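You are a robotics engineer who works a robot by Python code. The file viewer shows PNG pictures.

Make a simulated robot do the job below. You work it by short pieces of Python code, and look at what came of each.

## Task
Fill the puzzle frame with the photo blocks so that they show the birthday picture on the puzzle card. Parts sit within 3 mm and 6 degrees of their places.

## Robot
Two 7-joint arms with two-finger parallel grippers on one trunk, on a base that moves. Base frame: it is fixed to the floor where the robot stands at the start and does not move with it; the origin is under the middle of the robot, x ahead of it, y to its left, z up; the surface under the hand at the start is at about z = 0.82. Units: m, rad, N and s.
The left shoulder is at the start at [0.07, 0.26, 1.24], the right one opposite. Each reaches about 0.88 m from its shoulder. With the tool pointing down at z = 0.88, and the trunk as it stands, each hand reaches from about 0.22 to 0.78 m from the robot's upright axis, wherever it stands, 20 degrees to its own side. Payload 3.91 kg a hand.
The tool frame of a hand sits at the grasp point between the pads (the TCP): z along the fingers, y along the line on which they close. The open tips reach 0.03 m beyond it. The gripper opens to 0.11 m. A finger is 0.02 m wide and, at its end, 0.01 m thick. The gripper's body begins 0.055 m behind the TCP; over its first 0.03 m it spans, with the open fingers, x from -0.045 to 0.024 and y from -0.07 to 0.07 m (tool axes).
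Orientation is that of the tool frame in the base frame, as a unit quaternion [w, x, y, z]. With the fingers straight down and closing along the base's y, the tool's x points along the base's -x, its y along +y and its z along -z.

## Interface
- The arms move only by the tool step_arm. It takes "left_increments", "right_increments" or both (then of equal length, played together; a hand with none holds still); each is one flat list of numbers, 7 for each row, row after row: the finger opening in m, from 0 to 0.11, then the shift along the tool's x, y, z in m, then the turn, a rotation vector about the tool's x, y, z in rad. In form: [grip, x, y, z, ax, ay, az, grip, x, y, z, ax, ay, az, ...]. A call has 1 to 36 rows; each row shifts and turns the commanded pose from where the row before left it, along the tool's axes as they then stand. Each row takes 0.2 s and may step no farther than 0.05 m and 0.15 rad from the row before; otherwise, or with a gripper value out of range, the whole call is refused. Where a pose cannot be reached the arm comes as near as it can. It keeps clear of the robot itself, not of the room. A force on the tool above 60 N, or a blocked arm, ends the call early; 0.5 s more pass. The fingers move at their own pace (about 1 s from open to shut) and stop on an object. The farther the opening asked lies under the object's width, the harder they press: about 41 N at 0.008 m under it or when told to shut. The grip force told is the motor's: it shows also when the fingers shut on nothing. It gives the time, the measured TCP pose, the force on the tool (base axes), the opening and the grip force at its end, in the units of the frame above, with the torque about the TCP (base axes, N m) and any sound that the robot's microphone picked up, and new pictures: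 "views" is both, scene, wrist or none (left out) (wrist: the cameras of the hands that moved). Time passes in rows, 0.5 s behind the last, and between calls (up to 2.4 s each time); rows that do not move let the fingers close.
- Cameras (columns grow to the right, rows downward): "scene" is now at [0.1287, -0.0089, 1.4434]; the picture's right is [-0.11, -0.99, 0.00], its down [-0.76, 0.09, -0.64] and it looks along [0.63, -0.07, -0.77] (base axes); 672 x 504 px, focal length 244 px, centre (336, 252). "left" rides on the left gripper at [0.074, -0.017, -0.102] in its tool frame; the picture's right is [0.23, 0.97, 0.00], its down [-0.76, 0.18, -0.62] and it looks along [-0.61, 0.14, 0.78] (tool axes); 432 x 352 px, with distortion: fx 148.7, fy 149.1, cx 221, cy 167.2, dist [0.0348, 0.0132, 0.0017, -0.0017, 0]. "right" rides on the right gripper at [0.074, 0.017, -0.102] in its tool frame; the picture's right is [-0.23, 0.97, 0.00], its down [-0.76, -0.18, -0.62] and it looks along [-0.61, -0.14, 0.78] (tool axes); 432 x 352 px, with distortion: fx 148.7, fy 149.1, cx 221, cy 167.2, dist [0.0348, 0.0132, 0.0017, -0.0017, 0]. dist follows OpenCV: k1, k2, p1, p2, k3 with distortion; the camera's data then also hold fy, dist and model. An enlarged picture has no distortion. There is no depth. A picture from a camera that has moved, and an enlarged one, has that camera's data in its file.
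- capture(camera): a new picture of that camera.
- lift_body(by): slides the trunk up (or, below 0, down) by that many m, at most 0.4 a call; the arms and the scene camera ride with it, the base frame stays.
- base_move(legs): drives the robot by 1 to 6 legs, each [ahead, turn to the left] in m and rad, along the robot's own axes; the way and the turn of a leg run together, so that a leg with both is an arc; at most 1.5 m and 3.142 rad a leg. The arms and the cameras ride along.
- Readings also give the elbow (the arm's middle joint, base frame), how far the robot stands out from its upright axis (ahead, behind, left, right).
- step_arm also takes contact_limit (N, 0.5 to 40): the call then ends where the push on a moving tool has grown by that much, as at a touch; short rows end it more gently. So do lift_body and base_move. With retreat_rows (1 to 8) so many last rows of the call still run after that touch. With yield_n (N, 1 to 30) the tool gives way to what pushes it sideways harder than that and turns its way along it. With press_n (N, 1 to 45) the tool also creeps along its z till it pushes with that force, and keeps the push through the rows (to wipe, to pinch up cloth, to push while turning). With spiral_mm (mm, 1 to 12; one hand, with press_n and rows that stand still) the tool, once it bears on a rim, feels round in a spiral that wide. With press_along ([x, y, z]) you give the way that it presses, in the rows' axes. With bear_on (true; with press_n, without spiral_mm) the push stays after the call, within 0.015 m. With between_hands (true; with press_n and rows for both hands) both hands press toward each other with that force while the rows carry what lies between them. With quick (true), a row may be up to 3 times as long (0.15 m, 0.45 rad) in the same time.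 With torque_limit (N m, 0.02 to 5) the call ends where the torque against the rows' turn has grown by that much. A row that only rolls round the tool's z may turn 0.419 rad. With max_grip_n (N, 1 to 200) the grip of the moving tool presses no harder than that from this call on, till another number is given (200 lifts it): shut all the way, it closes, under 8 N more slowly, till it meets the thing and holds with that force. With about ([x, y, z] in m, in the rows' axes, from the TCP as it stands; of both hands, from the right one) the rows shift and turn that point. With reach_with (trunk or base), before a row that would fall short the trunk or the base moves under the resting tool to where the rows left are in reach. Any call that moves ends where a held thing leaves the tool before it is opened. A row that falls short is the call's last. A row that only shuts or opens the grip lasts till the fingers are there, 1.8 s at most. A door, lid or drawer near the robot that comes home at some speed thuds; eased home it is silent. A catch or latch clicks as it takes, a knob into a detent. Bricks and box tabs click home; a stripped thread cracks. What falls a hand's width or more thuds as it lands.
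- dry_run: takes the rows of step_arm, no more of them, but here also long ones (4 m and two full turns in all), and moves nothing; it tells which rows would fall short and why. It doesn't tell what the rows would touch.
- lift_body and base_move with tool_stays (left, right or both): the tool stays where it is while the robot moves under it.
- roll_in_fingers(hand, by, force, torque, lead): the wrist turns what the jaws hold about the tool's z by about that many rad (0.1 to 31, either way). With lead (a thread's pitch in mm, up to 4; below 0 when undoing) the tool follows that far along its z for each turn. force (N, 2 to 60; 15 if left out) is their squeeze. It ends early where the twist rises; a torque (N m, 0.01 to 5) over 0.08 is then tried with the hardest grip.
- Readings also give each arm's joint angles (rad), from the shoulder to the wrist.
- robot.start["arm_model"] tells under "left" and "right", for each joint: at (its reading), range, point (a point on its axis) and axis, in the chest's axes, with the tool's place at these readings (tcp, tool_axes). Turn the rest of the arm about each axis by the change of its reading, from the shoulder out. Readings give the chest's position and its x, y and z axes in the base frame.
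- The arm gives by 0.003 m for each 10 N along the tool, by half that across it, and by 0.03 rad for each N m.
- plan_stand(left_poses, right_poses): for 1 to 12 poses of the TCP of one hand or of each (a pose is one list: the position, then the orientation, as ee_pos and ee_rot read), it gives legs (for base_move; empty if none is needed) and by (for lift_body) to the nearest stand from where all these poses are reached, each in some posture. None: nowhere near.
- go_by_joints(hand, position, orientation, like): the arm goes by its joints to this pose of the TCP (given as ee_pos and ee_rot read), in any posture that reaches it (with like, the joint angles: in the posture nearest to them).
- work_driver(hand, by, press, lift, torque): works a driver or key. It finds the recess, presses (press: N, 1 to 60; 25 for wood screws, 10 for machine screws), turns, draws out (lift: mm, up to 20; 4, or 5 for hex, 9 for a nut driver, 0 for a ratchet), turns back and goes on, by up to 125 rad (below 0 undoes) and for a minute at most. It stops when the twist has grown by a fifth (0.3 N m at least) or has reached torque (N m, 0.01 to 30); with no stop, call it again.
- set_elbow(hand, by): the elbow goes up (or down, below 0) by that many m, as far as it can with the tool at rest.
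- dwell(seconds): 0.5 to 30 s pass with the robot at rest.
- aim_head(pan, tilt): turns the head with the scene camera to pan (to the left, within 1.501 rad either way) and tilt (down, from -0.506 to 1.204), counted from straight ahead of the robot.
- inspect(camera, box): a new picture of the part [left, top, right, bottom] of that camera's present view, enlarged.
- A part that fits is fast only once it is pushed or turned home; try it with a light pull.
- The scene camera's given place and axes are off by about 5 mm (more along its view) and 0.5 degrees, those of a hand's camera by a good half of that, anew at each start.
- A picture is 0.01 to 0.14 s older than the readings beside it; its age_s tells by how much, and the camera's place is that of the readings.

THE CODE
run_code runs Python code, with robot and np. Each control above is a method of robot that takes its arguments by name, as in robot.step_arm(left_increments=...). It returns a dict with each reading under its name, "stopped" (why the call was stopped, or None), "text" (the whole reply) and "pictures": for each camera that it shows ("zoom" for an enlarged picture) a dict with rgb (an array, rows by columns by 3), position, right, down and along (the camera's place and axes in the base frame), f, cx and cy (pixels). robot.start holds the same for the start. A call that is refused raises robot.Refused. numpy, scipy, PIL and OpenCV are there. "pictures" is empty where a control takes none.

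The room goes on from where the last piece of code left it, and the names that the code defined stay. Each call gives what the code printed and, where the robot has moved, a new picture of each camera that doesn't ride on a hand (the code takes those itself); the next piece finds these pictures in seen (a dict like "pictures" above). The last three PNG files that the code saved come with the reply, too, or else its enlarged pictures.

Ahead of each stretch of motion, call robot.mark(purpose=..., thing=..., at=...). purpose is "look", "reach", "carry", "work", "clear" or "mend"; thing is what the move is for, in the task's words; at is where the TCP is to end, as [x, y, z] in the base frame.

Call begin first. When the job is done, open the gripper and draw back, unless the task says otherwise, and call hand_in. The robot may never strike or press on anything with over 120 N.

Request:
begin()

```text
The code runs in /workdir/runs/start0.
time: 0.0
left_ee_pos: [0.5645, 0.2895, 1.0407]
left_ee_rot: [0.0, 0.0, 1.0, 0.0]
left_contact_force: [-0.3, 0.6, -0.1]
left_ft_torque: [0.02, 0.02, 0.02]
left_grip_width: 0.11
left_grip_force: 0.0
left_joint angles: [1.854, 0.599, -1.84, 1.588, -1.459, 0.23, 2.543]
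left_elbow: [0.3881, 0.4482, 1.3241]
right_ee_pos: [0.3615, -0.1374, 1.1701]
right_ee_rot: [0.0, 0.001, 1.0, 0.0]
right_contact_force: [-0.8, 0.4, -0.2]
right_ft_torque: [-0.03, 0.02, 0.03]
right_grip_width: 0.1099
right_grip_force: 0.0
right_joint angles: [2.112, 0.408, -1.44, 2.32, -1.459, 0.595, -2.733]
right_elbow: [0.3771, -0.3828, 1.4281]
trunk travel left (down, up): [-0.75, 0.19]
robot x, y, heading: [0.002, 0.0022, 0.001]
stands out: [0.617, 0.284, 0.526, 0.451]
chest position: [-0.0001, 0.0002, 1.24]
chest axes: [[1.0, 0.0, -0.0002], [0.0, 1.0, -0.0001], [0.0002, 0.0001, 1.0]]
head pan, tilt: [-0.113, 0.878]
at 0 s; pictures: scene
```

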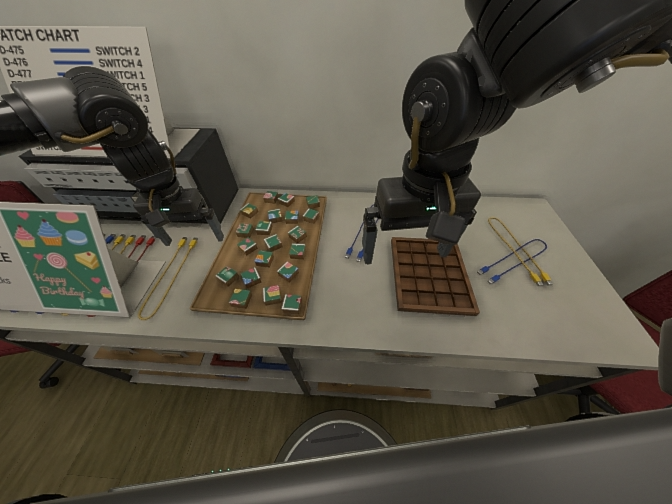

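```python
print(robot.start.keys())
p=robot.start['pictures']['scene']
print({k:v for k,v in p.items() if k!='rgb'})
print(robot.start['arm_model'])
a=robot.inspect(camera='scene',box=[180,180,340,330])
b=robot.inspect(camera='scene',box=[370,220,500,330])
c=robot.inspect(camera='scene',box=[0,190,150,330])
print(a['text'])
print({k:v for k,v in a['pictures']['zoom'].items() if k!='rgb'}, a['pictures']['zoom']['rgb'].shape)
```

```text
dict_keys(['stopped', 'text', 'time', 'left_ee_pos', 'left_ee_rot', 'left_contact_force', 'left_ft_torque', 'left_grip_width', 'left_grip_force', 'left_joint angles', 'left_elbow', 'right_ee_pos', 'right_ee_rot', 'right_contact_force', 'right_ft_torque', 'right_grip_width', 'right_grip_force', 'right_joint angles', 'right_elbow', 'trunk travel left (down, up)', 'robot x, y, heading', 'stands out', 'chest position', 'chest axes', 'head pan, tilt', 'pictures', 'arm_model'])
{'position': array([ 0.1287, -0.0089,  1.4434]), 'right': array([-1.140e-01, -9.935e-01,  1.000e-04]), 'down': array([-0.7646,  0.0877, -0.6385]), 'along': array([ 0.6343, -0.0728, -0.7697]), 'f': 244.0, 'cx': 336.0, 'cy': 252.0, 'age_s': 0.038}
{'left': {'at': [1.85354, 0.59795, -1.83975, 1.58808, -1.45997, 0.23091, 2.54242], 'range': [[-1.15192, 2.96706], [-0.40143, 2.56563], [-2.56563, 2.56563], [0.03491, 2.51327], [-1.46608, 1.46608], [-2.00713, 2.00713], [-3.00197, 3.00197]], 'point': [[0.0698, 0.1877, 0.0001], [0.0698, 0.2601, 0.0001], [0.1599, 0.324, 0.0263], [0.3885, 0.4484, 0.0842], [0.5484, 0.2783, 0.0663], [0.5631, 0.2883, -0.0091], [0.5631, 0.2883, -0.0641]], 'axis': [[0.0, -1.0, -0.0001], [-0.2792, -0.0001, 0.9602], [-0.7936, -0.5629, -0.2308], [0.1256, 0.2197, -0.9675], [-0.8038, -0.549, -0.229], [-0.564, 0.8258, 0.0], [-0.0001, 0.0, 1.0]], 'slides': [False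, False, False, False, False, False, False], 'tcp': [0.5631, 0.2883, -0.1991], 'tool_axes': [[-1.0, 0.0, -0.0001], [0.0, 1.0, 0.0], [0.0001, 0.0, -1.0]]}, 'right': {'at': [2.1115, 0.40893, -1.43972, 2.31989, -1.45997, 0.59481, -2.73388], 'range': [[-1.15192, 2.96706], [-0.40143, 2.56563], [-2.56563, 2.56563], [0.03491, 2.51327], [-1.46608, 1.46608], [-2.00713, 2.00713], [-3.00197, 3.00197]], 'point': [[0.0698, -0.1879, 0.0001], [0.0698, -0.2602, 0.0001], [0.1591, -0.3054, 0.0537], [0.3758, -0.3825, 0.1886], [0.3211, -0.1549, 0.1849], [0.3609, -0.1376, 0.1207], [0.3609, -0.1376, 0.0657]], 'axis': [[0.0, -1.0, -0.0001], [0.5149, 0.0, -0.8572], [0.7865, -0.3977, 0.4725], [-0.5551, -0.12, 0.8231], [0.7603, 0.3283, 0.5606], [-0.3968, 0.9179, 0.0006], [0.0, 0.0007, -1.0]], 'slides': [False, False, False, False, False, False, False], 'tcp': [0.3609, -0.1375, -0.0693], 'tool_axes': [[-1.0, -0.0003, 0.0], [-0.0003, 1.0, 0.0007], [0.0, 0.0007, -1.0]]}}
3.36 times; it has an f, cx and cy of its own
{'position': array([ 0.1287, -0.0089,  1.4434]), 'right': array([-1.140e-01, -9.935e-01,  1.000e-04]), 'down': array([-0.7646,  0.0877, -0.6385]), 'along': array([ 0.6343, -0.0728, -0.7697]), 'f': 819.9, 'cx': 591.4, 'cy': 241.9, 'age_s': 0.038} (504, 672, 3)
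at 0 s; pictures: 002_zoom.png, 003_zoom.png, 004_zoom.png
```

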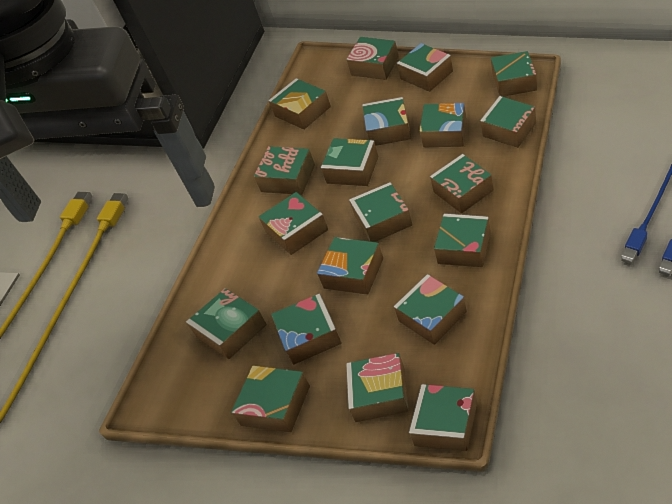

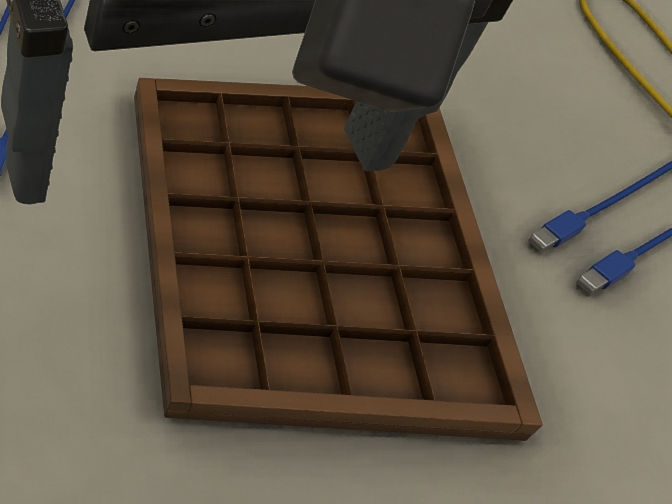

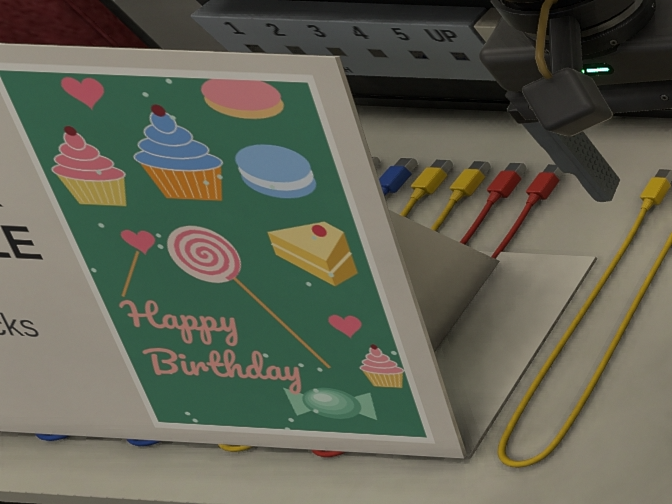

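```python
import cv2, numpy as np
from PIL import Image
def proj(p,P):
    P=np.asarray(P,float); d=P-p['position']
    x=d@p['right']; y=d@p['down']; z=d@p['along']
    xn=x/z; yn=y/z
    if p.get('dist') is not None:
        k1,k2,p1,p2,k3=p['dist']; r2=xn*xn+yn*yn
        rad=1+k1*r2+k2*r2*r2+k3*r2**3
        xn,yn=xn*rad+2*p1*xn*yn+p2*(r2+2*xn*xn), yn*rad+p1*(r2+2*yn*yn)+2*p2*xn*yn
    return np.stack([p['cx']+p['f']*xn,p['cy']+p.get('fy',p['f'])*yn],-1)
def ray(p,u,v):
    xn=(u-p['cx'])/p['f']; yn=(v-p['cy'])/p.get('fy',p['f'])
    if p.get('dist') is not None:
        r=cv2.undistortPoints(np.array([[[xn,yn]]],float),np.eye(3),np.array(p['dist'],float))[0,0]
        xn,yn=r
    return p['along']+xn*p['right']+yn*p['down']
def bp(p,u,v,z):
    d=ray(p,u,v); t=(z-p['position'][2])/d[2]
    return p['position']+t*d
def topview(p,x0,x1,y0,y1,z,res=0.0005):
    # image: up=+x, left=+y
    xs=np.arange(x1,x0,-res); ys=np.arange(y1,y0,-res)
    X,Y=np.meshgrid(xs,ys,indexing='ij')
    uv=proj(p,np.stack([X,Y,np.full_like(X,z)],-1)).astype(np.float32)
    im=cv2.remap(np.ascontiguousarray(p['rgb']),uv[...,0],uv[...,1],cv2.INTER_CUBIC)
    H,W=p['rgb'].shape[:2]
    m=(uv[...,0]>=1)&(uv[...,0]<W-2)&(uv[...,1]>=1)&(uv[...,1]<H-2)
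    return im,m
def save(im,n): Image.fromarray(im).save(n)
def zoom(cam,box): return robot.inspect(camera=cam,box=[float(b) for b in box])['pictures']['zoom']
S0=robot.start['pictures']['scene']
Z={}
Z['t1']=zoom('scene',[220,185,332,269])
Z['t2']=zoom('scene',[205,240,317,324])
Z['f']=zoom('scene',[380,235,492,319])
Z['c1']=zoom('scene',[0,200,112,284])
Z['c2']=zoom('scene',[10,235,122,319])
for k in Z: print(k,Z[k]['f'],Z[k]['cx'],Z[k]['cy'])
save(Z['t1']['rgb'],'t1.png');save(Z['t2']['rgb'],'t2.png');save(Z['f']['rgb'],'f.png')
for uv in [(193,308),(305,319),(326,195),(249,193),(392,238),(398,310),(479,315)]:
    print(uv,bp(S0,*uv,0.83))
```

```text
t1 1464.1 696.0 402.0
t2 1464.1 786.0 72.0
f 1464.1 -264.0 102.0
c1 1464.1 2016.0 312.0
c2 1464.1 1956.0 102.0
(193, 308) [0.48057306 0.34562033 0.83      ]
(305, 319) [0.41353445 0.04140643 0.83      ]
(326, 195) [ 0.93687223 -0.06086468  0.83      ]
(249, 193) [0.98581358 0.25051136 0.83      ]
(392, 238) [ 0.67429074 -0.26482999  0.83      ]
(398, 310) [ 0.4106756 -0.2115362  0.83     ]
(479, 315) [ 0.37161251 -0.42401151  0.83      ]
at 0 s; pictures: t1.png, t2.png, f.png
```

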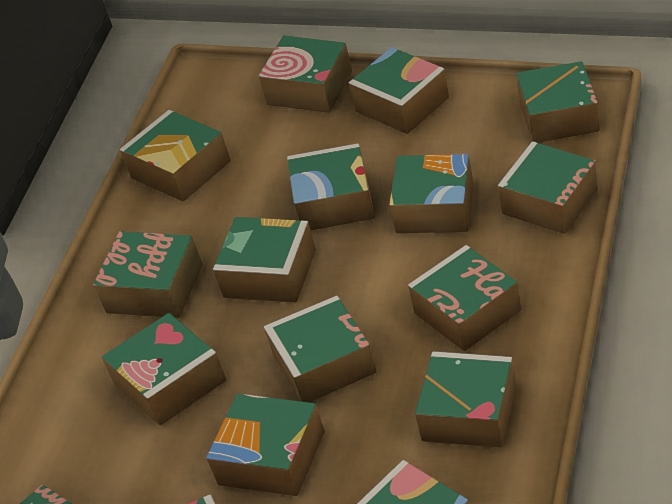

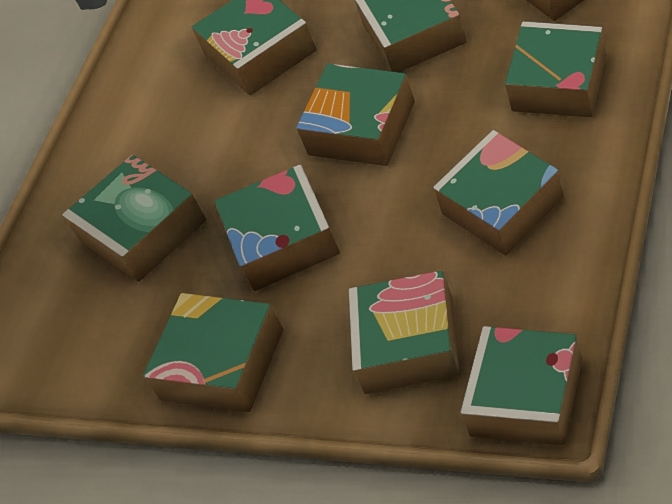

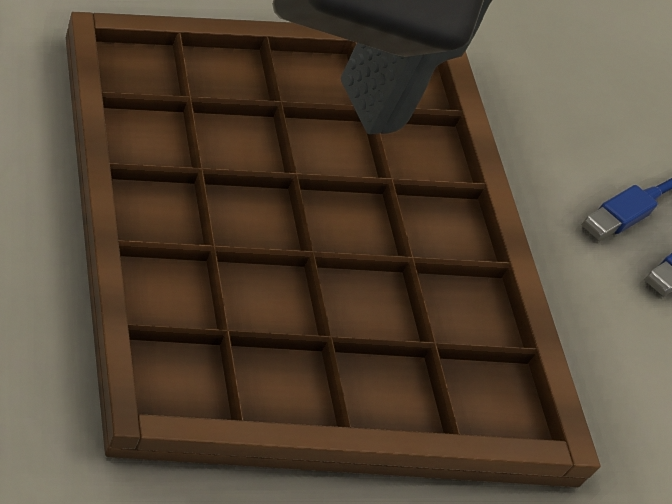

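```python
L0=robot.capture(camera='left')['pictures']['left']
R0=robot.capture(camera='right')['pictures']['right']
print({k:v for k,v in R0.items() if k!='rgb'})
save(np.hstack([L0['rgb'],R0['rgb']]),'hands.png')
im1,m1=topview(Z['t1'],0.38,1.0,-0.08,0.36,0.855)
im2,m2=topview(Z['t2'],0.38,1.0,-0.08,0.36,0.855)
im=np.where(m2[...,None],im2,im1)
save(im,'tray_top.png')
im,m=topview(Z['f'],0.34,0.70,-0.50,-0.18,0.835,0.0004)
save(im,'frame_top.png')
```

```text
{'position': array([ 0.2877, -0.1204,  1.2741]), 'right': array([2.273e-01, 9.738e-01, 3.000e-04]), 'down': array([ 0.7629, -0.1783,  0.6215]), 'along': array([ 0.6053, -0.141 , -0.7834]), 'f': 148.7, 'cx': 221.0, 'cy': 167.2, 'fy': 149.1, 'dist': array([ 0.0348,  0.0132,  0.0017, -0.0017,  0.    ]), 'model': 'radial', 'age_s': 0.023}
at 0 s; pictures: hands.png, tray_top.png, frame_top.png
```

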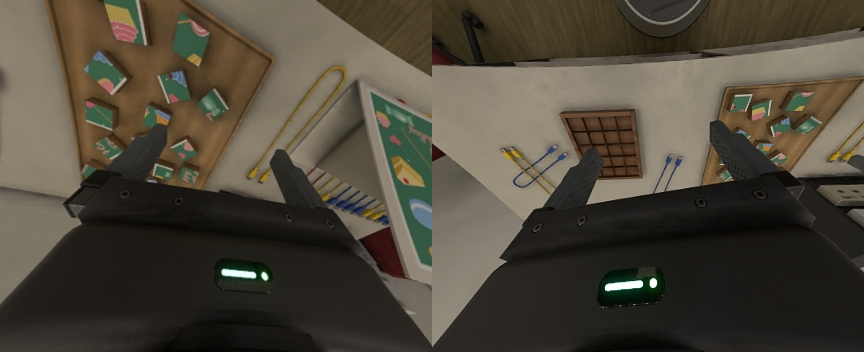

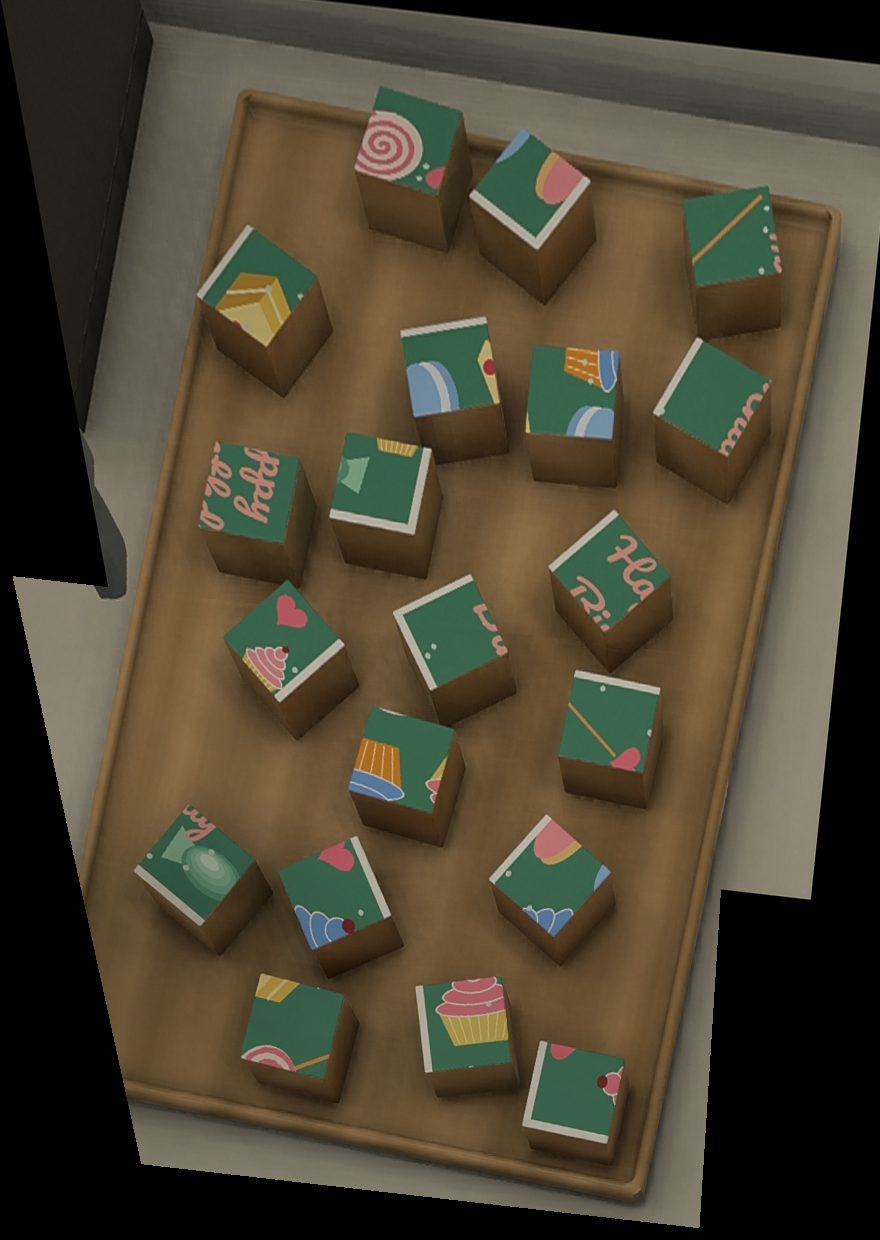

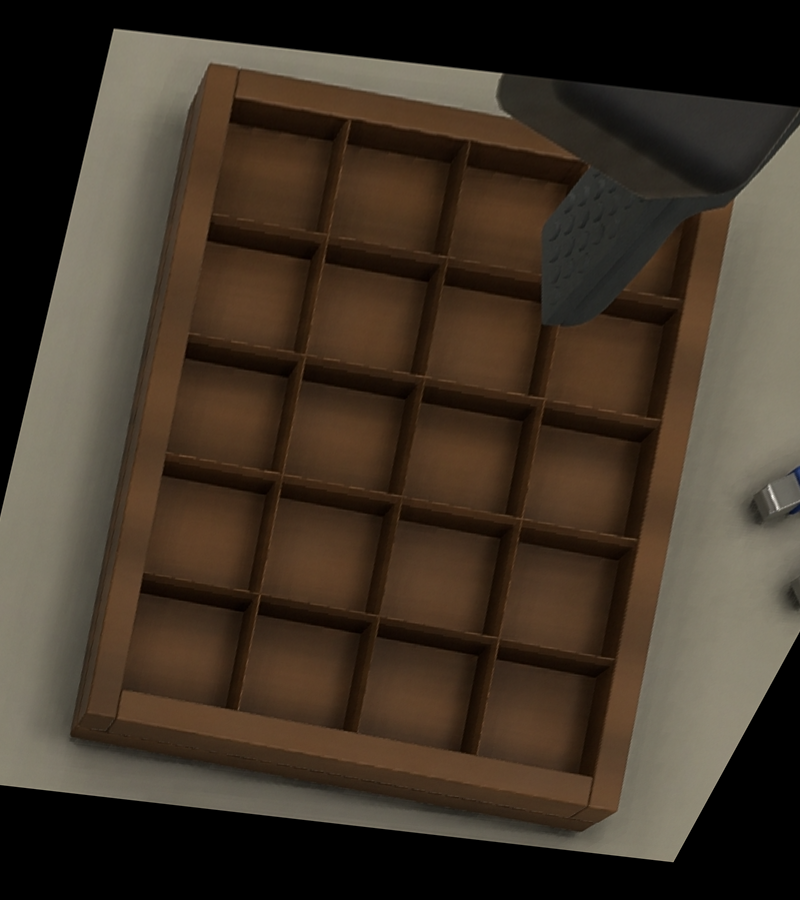

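```python
Z['c']=zoom('scene',[-0,195,168,321])
save(Z['c']['rgb'],'card.png')
Z['u']=zoom('scene',[200,320,480,500])
save(np.clip(Z['u']['rgb'].astype(float)*1.8,0,255).astype(np.uint8),'under.png')
Z['ru']=zoom('right',[100,0,380,140])
save(np.clip(Z['ru']['rgb'].astype(float)*1.8,0,255).astype(np.uint8),'under_r.png')
for uv in [(0,330),(336,352),(660,372)]: print(bp(S0,*uv,0.82))
print({k:v for k,v in Z['ru'].items() if k!='rgb'})
```

```text
[0.47873289 0.83813276 0.82      ]
[ 0.32268624 -0.0311778   0.82      ]
[ 0.19019533 -0.78494381  0.82      ]
{'position': array([ 0.2877, -0.1204,  1.2741]), 'right': array([2.273e-01, 9.738e-01, 3.000e-04]), 'down': array([ 0.7629, -0.1783,  0.6215]), 'along': array([ 0.6053, -0.141 , -0.7834]), 'f': 238.6, 'cx': 188.1, 'cy': 280.7, 'age_s': 0.023}
at 0 s; pictures: card.png, under.png, under_r.png
```

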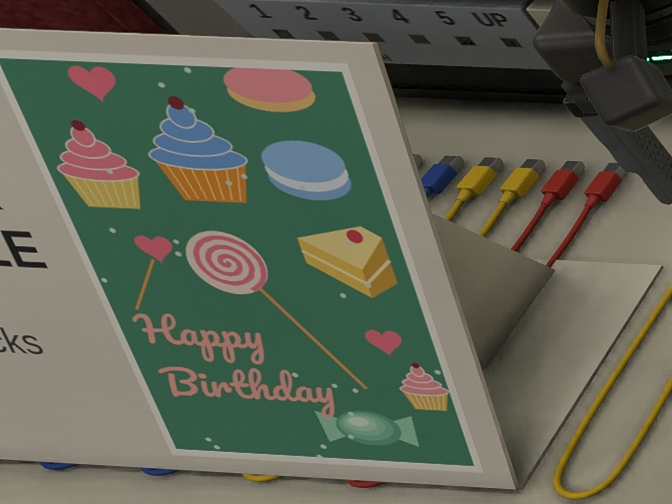

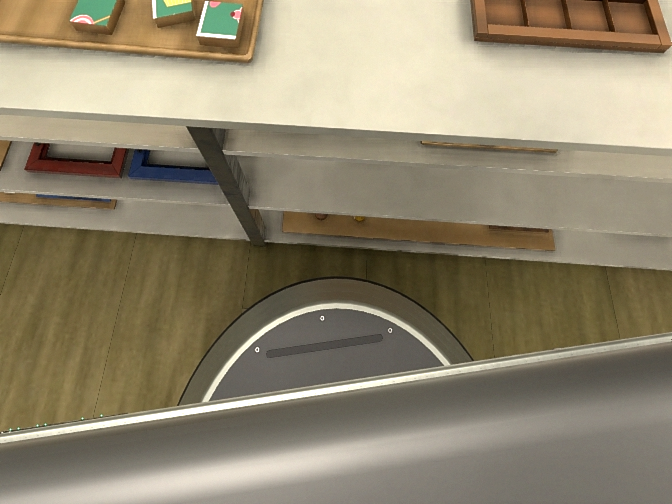

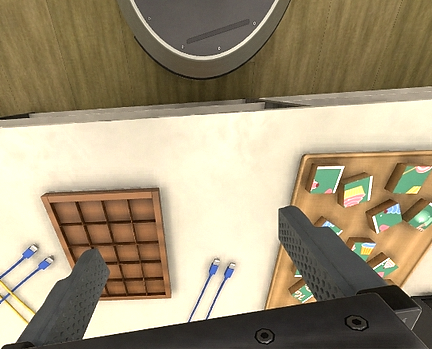

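```python
src=np.float32([[-1,59],[342,72],[474,465],[175,449]])
T=120; b=9
dst=np.float32([[b,b],[4*T-b,b],[4*T-b,5*T-b],[b,5*T-b]])
Hc=cv2.getPerspectiveTransform(src,dst)
card=cv2.warpPerspective(Z['c']['rgb'],Hc,(4*T,5*T),flags=cv2.INTER_CUBIC,borderValue=(160,160,150))
g=card.copy()
for i in range(1,4): cv2.line(g,(i*T,0),(i*T,5*T),(0,0,0),1)
for i in range(1,5): cv2.line(g,(0,i*T),(4*T,i*T),(0,0,0),1)
save(cv2.resize(g,None,fx=1.5,fy=1.5),'card_rect.png')
# rough corners of the block tops in the tray top view (z=.855), clockwise in the picture
rough=[[(380,87),(463,112),(439,194),(356,169)],
[(526,128),(591,181),(537,250),(470,196)],
[(684,200),(768,185),(783,271),(697,287)],
[(250,225),(318,278),(266,348),(198,295)],
[(400,331),(485,317),(499,402),(414,417)],
[(533,346),(619,351),(613,438),(526,432)],
[(697,337),(772,381),(728,458),(653,413)],
[(215,442),(300,458),(284,544),(199,527)],
[(346,433),(431,449),(415,534),(330,517)],
[(615,510),(671,574),(606,632),(549,567)],
[(471,575),(508,653),(431,690),(393,611)],
[(288,580),(344,644),(280,701),(223,637)],
[(576,671),(660,688),(644,773),(559,756)],
[(372,707),(456,729),(433,813),(349,790)],
[(548,815),(611,873),(552,937),(489,879)],
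[(189,805),(255,859),(201,926),(135,871)],
[(358,836),(391,915),(312,949),(279,870)],
[(261,974),(345,994),(325,1078),(241,1057)],
[(416,986),(502,976),(512,1061),(426,1072)],
[(540,1041),(625,1058),(607,1143),(522,1126)]]
tray,_=np.where(m2[...,None],im2,im1),None
tiles=[]
for q in rough:
    Hq=cv2.getPerspectiveTransform(np.float32(q),np.float32([[0,0],[T,0],[T,T],[0,T]]))
    tiles.append(cv2.warpPerspective(tray,Hq,(T,T),flags=cv2.INTER_CUBIC))
def feat(t):
    t=cv2.GaussianBlur(t.astype(np.float32),(0,0),3)
    return t/ t.mean()*0+t
C=np.zeros((20,20,4))
gain=np.median(card.reshape(-1,3),0)/np.median(np.array(tiles).reshape(-1,3),0)
for i,t in enumerate(tiles):
    for c in range(20):
        r_,c_=divmod(c,4); ct=feat(card[r_*T:(r_+1)*T,c_*T:(c_+1)*T])
        for k in range(4):
            C[i,c,k]=np.abs(feat(np.rot90(t,k))*gain-ct).mean()
from scipy.optimize import linear_sum_assignment
ri,ci=linear_sum_assignment(C.min(2))
sol={}
out=np.zeros_like(card)
for i,c in zip(ri,ci):
    k=C[i,c].argmin(); sol[i]=(c//4,c%4,k)
    s=np.sort(C[i].ravel())
    print(i,sol[i],round(C[i,c,k],1),s[:2].round(1))
    out[c//4*T:(c//4+1)*T,c%4*T:(c%4+1)*T]=np.rot90(tiles[i],k)
save(cv2.resize(np.hstack([card,out]),None,fx=1.3,fy=1.3),'solved.png')
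```

```text
0 (np.int64(2), np.int64(1), np.int64(2)) 9.1 [ 9.1 21.1]
1 (np.int64(0), np.int64(3), np.int64(1)) 8.3 [ 8.3 16.7]
2 (np.int64(3), np.int64(2), np.int64(3)) 3.2 [3.2 8. ]
3 (np.int64(2), np.int64(3), np.int64(2)) 10.4 [10.4 22.9]
4 (np.int64(1), np.int64(3), np.int64(3)) 2.5 [ 2.5 20.8]
5 (np.int64(1), np.int64(2), np.int64(1)) 2.9 [ 2.9 18.5]
6 (np.int64(4), np.int64(1), np.int64(1)) 2.1 [2.1 8.1]
7 (np.int64(3), np.int64(1), np.int64(1)) 3.4 [ 3.4 16.4]
8 (np.int64(4), np.int64(3), np.int64(0)) 7.3 [ 7.3 10.9]
9 (np.int64(3), np.int64(0), np.int64(0)) 3.8 [ 3.8 14.1]
10 (np.int64(4), np.int64(0), np.int64(0)) 3.7 [ 3.7 10. ]
11 (np.int64(3), np.int64(3), np.int64(0)) 5.2 [ 5.2 17.2]
12 (np.int64(2), np.int64(0), np.int64(1)) 2.9 [2.9 8.6]
13 (np.int64(1), np.int64(1), np.int64(2)) 4.9 [ 4.9 19.6]
14 (np.int64(0), np.int64(2), np.int64(3)) 1.7 [ 1.7 15.7]
15 (np.int64(4), np.int64(2), np.int64(0)) 12.4 [12.4 17.9]
16 (np.int64(0), np.int64(1), np.int64(0)) 8.2 [ 8.2 15.3]
17 (np.int64(2), np.int64(2), np.int64(3)) 5.7 [ 5.7 13.3]
18 (np.int64(1), np.int64(0), np.int64(0)) 3.9 [ 3.9 17.6]
19 (np.int64(0), np.int64(0), np.int64(3)) 5.9 [ 5.9 10.2]
at 0 s; pictures: card_rect.png, solved.png
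```

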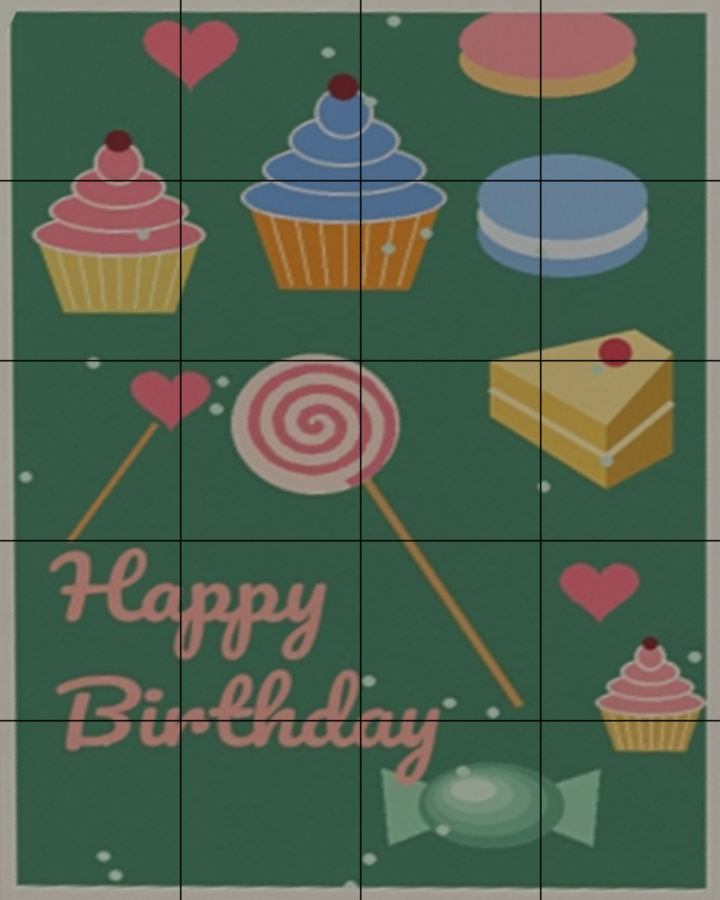

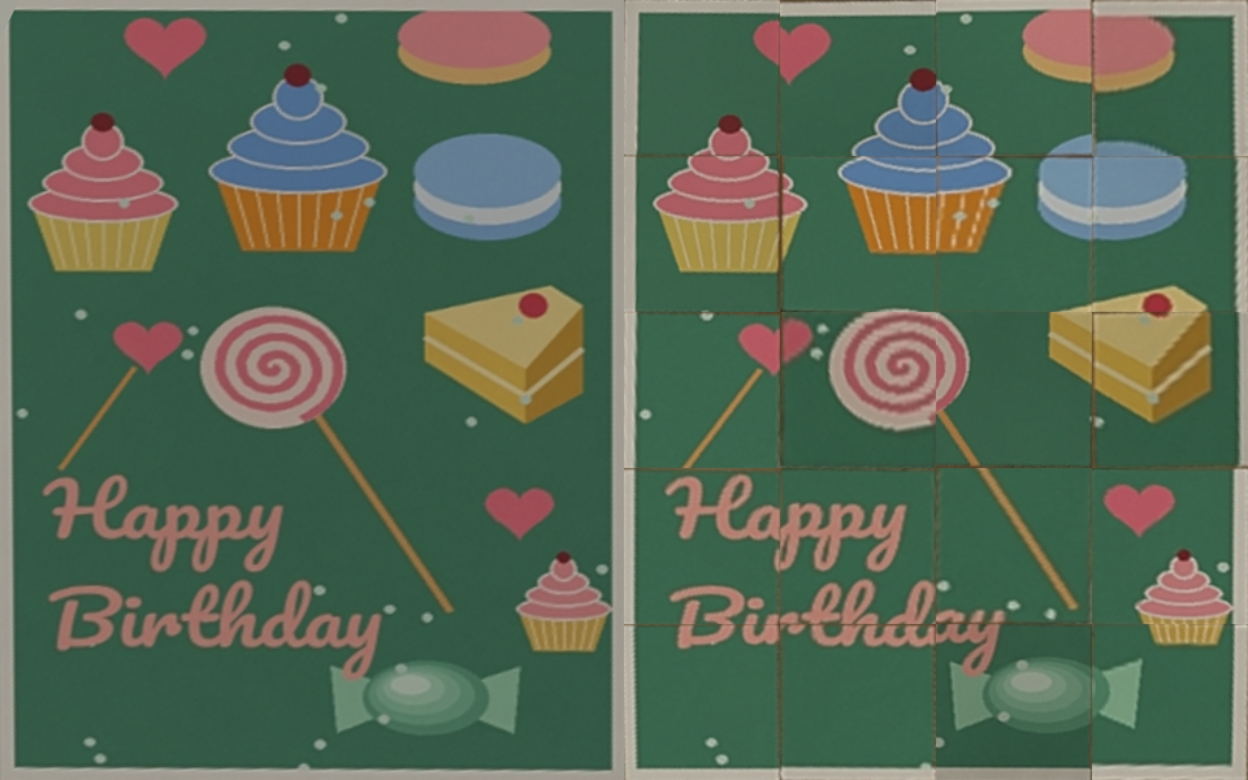

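```python
from scipy.spatial.transform import Rotation as Rot
from scipy.optimize import least_squares
n_t=np.array([np.cos(np.radians(-10.1)),np.sin(np.radians(-10.1)),0])
for z in (0,0.1,0.2): print('leg foot',z,bp(Z['u'],258,245,z), bp(Z['u'],258,245,z)@n_t,' base front',bp(Z['u'],335,277,z+0.1))
AM=robot.start['arm_model']
def fk(side,q,full=False):
    m=AM[side]; R=np.eye(3); t=np.zeros(3); pts=[];axs=[]
    for i in range(7):
        a=np.array(m['axis'][i]); a=a/np.linalg.norm(a); p=np.array(m['point'][i])
        pts.append(R@p+t); axs.append(R@a)
        Ri=Rot.from_rotvec(a*(q[i]-m['at'][i])).as_matrix()
        t=t+R@(p-Ri@p); R=R@Ri
    P=R@np.array(m['tcp'])+t; Rt=R@np.array(m['tool_axes']).T
    return (P,Rt,np.array(pts),np.array(axs)) if full else (P,Rt)
def Rdown(yaw):
    return Rot.from_euler('z',yaw).as_matrix()@np.diag([-1.,1,-1])
def quat(R):
    x,y,z,w=Rot.from_matrix(R).as_quat(); return [float(w),float(x),float(y),float(z)]
def Rq(q): return Rot.from_quat([q[1],q[2],q[3],q[0]]).as_matrix()
def top2w(u,v): return np.array([1.0-v*0.0005,0.36-u*0.0005])
BL={}
for i,q in enumerate(rough):
    w=np.array([top2w(*c) for c in q]); k=sol[i][2]
    w=np.roll(w,-k,0)  # TL,TR,BR,BL of upright tile
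    up=(w[0]+w[1]-w[2]-w[3])/2; lf=(w[0]+w[3]-w[1]-w[2])/2
    yaw=np.arctan2(up[1]-lf[0],up[0]+lf[1])
    BL[i]=dict(c=w.mean(0),yaw=yaw,cell=(int(sol[i][0]),int(sol[i][1])))
    print(i,BL[i]['cell'],w.mean(0).round(4),round(np.degrees(yaw),1),np.linalg.norm(up).round(4),np.linalg.norm(lf).round(4))
poses=[[0.93,0.156,0.88]+quat(Rdown(0)),[0.857,0.231,0.88]+quat(Rdown(0)),[0.886,-0.006,0.88]+quat(Rdown(0)),[0.46,0.07,0.88]+quat(Rdown(0)),[0.56,0.26,0.88]+quat(Rdown(0)),[0.41,-0.39,0.88]+quat(Rdown(0)),[0.61,-0.43,0.88]+quat(Rdown(0))]
print(robot.plan_stand(right_poses=poses)['text'])
print(robot.plan_stand(right_poses=poses[:3])['text'])
print(robot.plan_stand(left_poses=poses[:3])['text'])
```

```text
leg foot 0 [0.37565579 0.11068553 0.        ] 0.35042376407204334  base front [ 0.28722659 -0.04393909  0.1       ]
leg foot 0.1 [0.35854648 0.10240054 0.1       ] 0.33503250448030764  base front [ 0.27542619 -0.04133085  0.2       ]
leg foot 0.2 [0.34143717 0.09411556 0.2       ] 0.3196412448885718  base front [ 0.26362579 -0.03872261  0.3       ]
0 (2, 1) [0.9298 0.1552] 163.5 0.0427 0.0433
1 (0, 3) [0.9056 0.0945] -128.9 0.0425 0.0439
2 (3, 2) [ 0.8821 -0.0065] 99.8 0.0432 0.0438
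3 (2, 3) [0.8567 0.231 ] 142.7 0.0436 0.0431
4 (1, 3) [0.8166 0.1352] 99.5 0.0431 0.0433
5 (1, 2) [0.8041 0.0736] -94.0 0.0433 0.0434
6 (4, 1) [0.8014 0.0037] -120.3 0.0436 0.0441
7 (3, 1) [0.7536 0.2352] -100.8 0.0433 0.0435
8 (4, 3) [0.7584 0.1697] -10.9 0.043 0.0433
9 (3, 0) [0.7146 0.0549] -48.8 0.0436 0.0429
10 (4, 0) [0.6839 0.1346] -64.6 0.0428 0.0435
11 (3, 3) [0.6797 0.2181] -48.5 0.043 0.0427
12 (2, 0) [0.639  0.0551] -101.2 0.0431 0.0433
13 (1, 1) [0.6201 0.1587] 164.8 0.0433 0.0435
14 (0, 2) [0.562 0.085] 47.3 0.0428 0.0435
15 (4, 2) [0.5674 0.2625] -39.3 0.0428 0.0428
16 (0, 1) [0.5538 0.1925] -67.0 0.043 0.0428
17 (2, 2) [0.4871 0.2135] 76.4 0.0432 0.0429
18 (1, 0) [0.4881 0.128 ] 6.8 0.043 0.0433
19 (0, 0) [0.454  0.0732] 78.4 0.0433 0.0434
legs: None
by: None
legs: [[0.0, 1.25], [0.2372, 0.0], [0.0, -0.202]]
by: -0.1
legs: [[0.0, 1.25], [0.2372, 0.0], [0.0, -2.297]]
by: -0.1
at 0 s; pictures: scene
```

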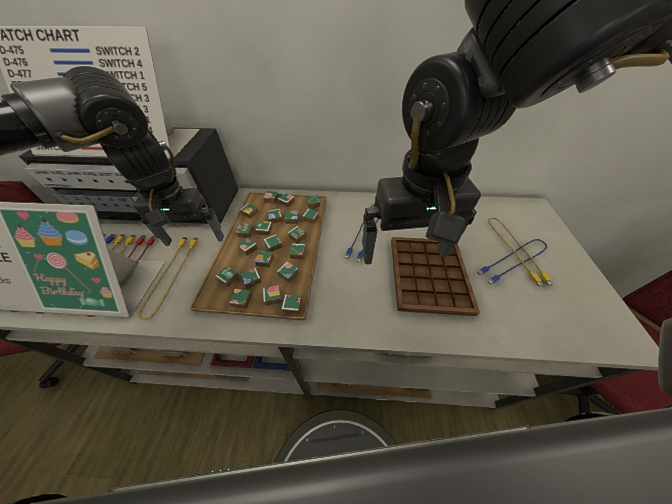

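```python
import time
m=AM['right']; AX=np.array(m['axis']); AX/=np.linalg.norm(AX,axis=1)[:,None]; PT=np.array(m['point']); Q0=np.array(m['at']); RG=np.array(m['range']); TCP0=np.array(m['tcp']); TA0=np.array(m['tool_axes']).T
KK=np.array([[[0,-a[2],a[1]],[a[2],0,-a[0]],[-a[1],a[0],0]] for a in AX]); KK2=KK@KK
def fkb(q):
    N=len(q); R=np.tile(np.eye(3),(N,1,1)); t=np.zeros((N,3)); pts=[];axs=[]
    for i in range(7):
        pts.append(R@PT[i]+t); axs.append(R@AX[i])
        d=(q[:,i]-Q0[i])[:,None,None]
        Ri=np.eye(3)+np.sin(d)*KK[i]+(1-np.cos(d))*KK2[i]
        t=t+np.einsum('nij,nj->ni',R,PT[i]-Ri@PT[i]); R=R@Ri
    return R@TCP0+t,R@TA0,np.stack(pts,1),np.stack(axs,1)
def ikb(P,q,it=60,mg=0.03):
    # position + tool pointing down, yaw free
    q=q.copy()
    for _ in range(it):
        p,R,pts,axs=fkb(q)
        e=np.concatenate([P-p,0.2*np.cross(R[:,:,2],[0,0,-1.])[:,:2]],1)
        J=np.concatenate([np.cross(axs,p[:,None]-pts),0.2*axs[:,:,:2]],2).transpose(0,2,1)[:,:,:6].copy()
        for rep in range(2):
            dq=np.einsum('nji,nj->ni',J,np.linalg.solve(J@J.transpose(0,2,1)+1e-4*np.eye(5),e[...,None])[...,0])
            blk=((q[:,:6]<=RG[:6,0]+mg+1e-6)&(dq<0))|((q[:,:6]>=RG[:6,1]-mg-1e-6)&(dq>0))
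            J=J*(~blk)[:,None,:]
        dq*=np.minimum(1,0.25/(np.abs(dq).max(1)+1e-9))[:,None]
        q[:,:6]=np.clip(q[:,:6]+dq,RG[:6,0]+mg,RG[:6,1]-mg)
    p,R,pts,axs=fkb(q)
    err=np.linalg.norm(P-p,axis=1)+0.2*np.linalg.norm(R[:,:,2]-[0,0,-1],axis=1)
    return q,err,pts,R
def fr2w(u,v): return np.array([0.70-v*0.0004,-0.18-u*0.0004])
g11=fr2w(328,235); g43=fr2w(498,638); g41=fr2w(259,594); g13=fr2w(563,277)
e_r=(g41-g11)/3; e_c=(g43-g41)/2
print(e_r,e_c,np.linalg.norm(e_r),np.linalg.norm(e_c),np.degrees(np.arctan2(-e_r[1],-e_r[0])))
def cell0(r,c): return g11+e_r*(r-0.5)+e_c*(c-0.5)
l_t=np.array([-n_t[1],n_t[0],0])
T_all=np.array([list(BL[i]['c'])+[0.872] for i in range(20)]+[list(cell0(r,c))+[0.872] for r,c in [(0,0),(0,3),(4,0),(4,3)]])
rng=np.random.default_rng(0)
seeds=np.vstack([Q0,rng.uniform(RG[:,0],RG[:,1],(9,7))])
def test(bx,by,h,lift,T=T_all):
    Rz=Rot.from_euler('z',h).as_matrix()
    Pc=(T-[bx,by,1.24+lift])@Rz
    q,err,pts,R=ikb(np.repeat(Pc,len(seeds),0),np.tile(seeds,(len(T),1)))
    ok=(err<0.001)&(pts[:,3,2]+1.24+lift>1.0)
    return ok.reshape(len(T),-1).any(1)
t0=time.time()
print('here',np.where(~test(0,0,0,0))[0],np.where(~test(0,0,0,-0.1))[0])
for lat in (0.0,0.1,0.18,0.26):
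  for hd in (30,45,60):
    b_=n_t*0.015+l_t*lat
    print(lat,hd,[list(map(int,np.where(~test(b_[0],b_[1],np.radians(hd),lf))[0])) for lf in (0,-0.08,-0.15)])
print(time.time()-t0)
```

```text
[-0.04786667  0.0092    ] [-0.0088 -0.0478] 0.04874277154386874 0.048603292069570744 -10.879607457664296
here [ 0  1  2  3  4  5  6  7  8  9 10 11 12 13 14 15 16 17 18] [ 0  1  2  3  4  5  6  7  8  9 10 11 12 13 15 16 17]
0.0 30 [[0, 1, 2, 3, 4, 5, 7], [0, 1, 2, 3, 4, 5, 7, 22], [0, 1, 2, 3, 4, 5, 7, 8, 22]]
0.0 45 [[0, 1, 2, 3], [0, 1, 2, 3, 22], [0, 1, 3, 22]]
0.0 60 [[0, 1, 3, 19], [0, 1, 3, 19, 22], [0, 3, 19, 22]]
0.1 30 [[0, 1, 2, 3, 4], [0, 1, 2, 3], [0, 1, 2, 3, 19, 22]]
0.1 45 [[0, 1, 3, 19], [0, 1, 3, 19], [0, 1, 3, 18, 19, 22]]
0.1 60 [[0, 18, 19], [0, 17, 18, 19], [14, 17, 18, 19, 23]]
0.18 30 [[0, 1, 2, 3], [0, 1, 2, 3, 19], [0, 1, 3, 18, 19]]
0.18 45 [[0, 18, 19], [0, 17, 18, 19], [0, 14, 17, 18, 19]]
0.18 60 [[17, 18, 19, 23], [14, 16, 17, 18, 19, 23], [14, 16, 17, 18, 19]]
0.26 30 [[0, 1, 19], [0, 1, 18, 19], [0, 1, 17, 18, 19]]
0.26 45 [[17, 18, 19], [16, 17, 18, 19], [14, 16, 17, 18, 19]]
0.26 60 [[17, 18, 19, 21], [14, 15, 16, 17, 18, 19], [14, 15, 16, 17, 18, 19, 22]]
6.1857545375823975
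at 0 s; pictures: none, as the robot has not moved
```

```python
t0=time.time()
seeds=np.vstack([Q0,rng.uniform(RG[:,0],RG[:,1],(15,7))])
for lat in (0.14,0.18,0.22,0.26):
  for hd in (42,48,54,60):
    b_=n_t*0.015+l_t*lat
    print(lat,hd,[list(map(int,np.where(~test(b_[0],b_[1],np.radians(hd),lf))[0])) for lf in (0.12,0.06,0,-0.06,-0.12)])
for hd in (10,15,20,25,30,35):
    print('inplace',hd,[list(map(int,np.where(~test(0,0,np.radians(hd),lf))[0])) for lf in (0,-0.06,-0.12)])
print(time.time()-t0)
for i in (19,18,14,12,17): print(i,robot.plan_stand(right_poses=[list(BL[i]['c'])+[0.872]+quat(Rdown(0))])['text'].replace('\n',' '))
print(bp(S0,128,317,0.82))
def tri(obs):
    A=np.zeros((3,3));b=np.zeros(3)
    for p,u,v in obs:
        d=ray(p,u,v); d/=np.linalg.norm(d); M=np.eye(3)-np.outer(d,d); A+=M; b+=M@p['position']
    X=np.linalg.solve(A,b)
    return X,[float(np.linalg.norm(np.cross(X-p['position'],ray(p,u,v)/np.linalg.norm(ray(p,u,v))))) for p,u,v in obs]
print('card top right',tri([(S0,94,205),(L0,358,80)]))
```

```text
0.14 42 [[0, 1, 3], [0], [0, 19], [0, 18, 19], [18, 19]]
0.14 48 [[0, 1], [0], [19], [18, 19], [18, 19]]
0.14 54 [[0], [0, 19], [18, 19], [17, 18, 19], [14, 17, 18, 19, 23]]
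0.14 60 [[0], [19], [18, 19], [17, 18, 19], [14, 17, 18, 19]]
0.18 42 [[0, 1], [0], [0, 19], [18, 19], [17, 18, 19]]
0.18 48 [[0], [0], [18, 19], [17, 18, 19], [14, 17, 18, 19]]
0.18 54 [[0], [19], [18, 19], [17, 18, 19], [14, 16, 17, 18, 19, 23]]
0.18 60 [[0], [19], [17, 18, 19], [14, 17, 18, 19], [14, 16, 17, 18, 19, 22]]
0.22 42 [[0, 1], [0], [18, 19], [17, 18, 19], [17, 18, 19]]
0.22 48 [[0], [19], [17, 18, 19], [17, 18, 19], [14, 16, 17, 18, 19]]
0.22 54 [[0, 21], [19], [17, 18, 19], [14, 16, 17, 18, 19], [14, 16, 17, 18, 19]]
0.22 60 [[21], [19, 21], [17, 18, 19], [14, 16, 17, 18, 19], [14, 15, 16, 17, 18, 19, 22]]
0.26 42 [[0, 21], [], [17, 18, 19], [17, 18, 19], [14, 16, 17, 18, 19]]
0.26 48 [[0, 21], [19], [17, 18, 19], [16, 17, 18, 19], [14, 16, 17, 18, 19]]
0.26 54 [[21], [21], [17, 18, 19], [14, 16, 17, 18, 19], [14, 15, 16, 17, 18, 19, 22]]
0.26 60 [[21], [21], [17, 18, 19, 21], [14, 15, 16, 17, 18, 19, 21], [14, 15, 16, 17, 18, 19]]
inplace 10 [[0, 1, 2, 3, 4, 5, 6, 7, 8, 9, 10, 11, 15, 16, 17], [0, 1, 2, 3, 4, 5, 6, 7, 8, 10, 11, 13, 15, 16, 17], [0, 1, 2, 3, 4, 5, 6, 7, 8, 11, 13, 15, 16, 17]]
inplace 15 [[0, 1, 2, 3, 4, 5, 6, 7, 8, 11, 15], [0, 1, 2, 3, 4, 5, 6, 7, 8, 11, 15], [0, 1, 2, 3, 4, 5, 6, 7, 8, 11, 15]]
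inplace 20 [[0, 1, 2, 3, 4, 5, 6, 7, 8, 11], [0, 1, 2, 3, 4, 5, 6, 7, 8, 11, 15], [0, 1, 2, 3, 4, 5, 7, 8, 15]]
inplace 25 [[0, 1, 2, 3, 4, 5, 7, 8], [0, 1, 2, 3, 4, 5, 7, 8], [0, 1, 2, 3, 4, 5, 7, 8, 22]]
inplace 30 [[0, 1, 2, 3, 4, 7, 8], [0, 1, 2, 3, 4, 7, 22], [0, 1, 2, 3, 4, 7, 22]]
inplace 35 [[0, 1, 2, 3, 4, 7], [0, 1, 2, 3, 4, 7, 22], [0, 1, 2, 3, 22]]
26.552521228790283
19 legs: [] by: 0.0
18 legs: [[0.0, -1.571], [-0.075, 0.0], [0.0, 1.571]] by: 0.0
14 legs: [[0.0, 0.262]] by: -0.1
12 legs: [[0.0, 0.524]] by: 0.0
17 legs: [[0.0, -1.571], [-0.075, 0.0], [0.0, 1.833]] by: 0.0
[0.47877539 0.52005139 0.82      ]
card top right (array([0.47690742, 0.29589594, 1.176287  ]), [0.04159955756681222, 0.041599557566812245])
at 0 s; pictures: scene
```

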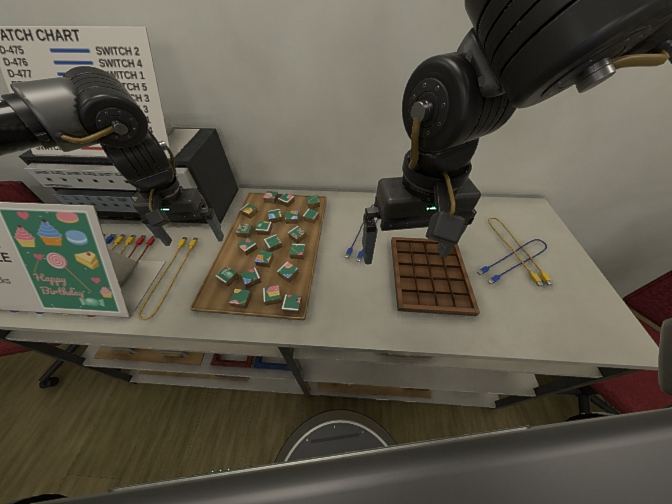

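```python
Z['l1']=zoom('left',[70,0,240,138])
Z['r1']=zoom('right',[120,100,220,182])
Z['r2']=zoom('right',[265,75,385,173])
def big(im,s=2): return cv2.resize(im,None,fx=s,fy=s,interpolation=cv2.INTER_CUBIC)
for k in ('l1','r1','r2'):
    save(big(Z[k]['rgb']),k+'.png'); print(k,Z[k]['f'],Z[k]['cx'],Z[k]['cy'],Z[k]['rgb'].shape,Z[k].get('fy'))
```

```text
l1 394.6 381.5 422.1 (349, 432, 3) None
r1 638.6 430.2 286.1 (349, 432, 3) None
r2 539.0 -146.1 328.6 (349, 432, 3) None
at 0 s; pictures: l1.png, r1.png, r2.png
```

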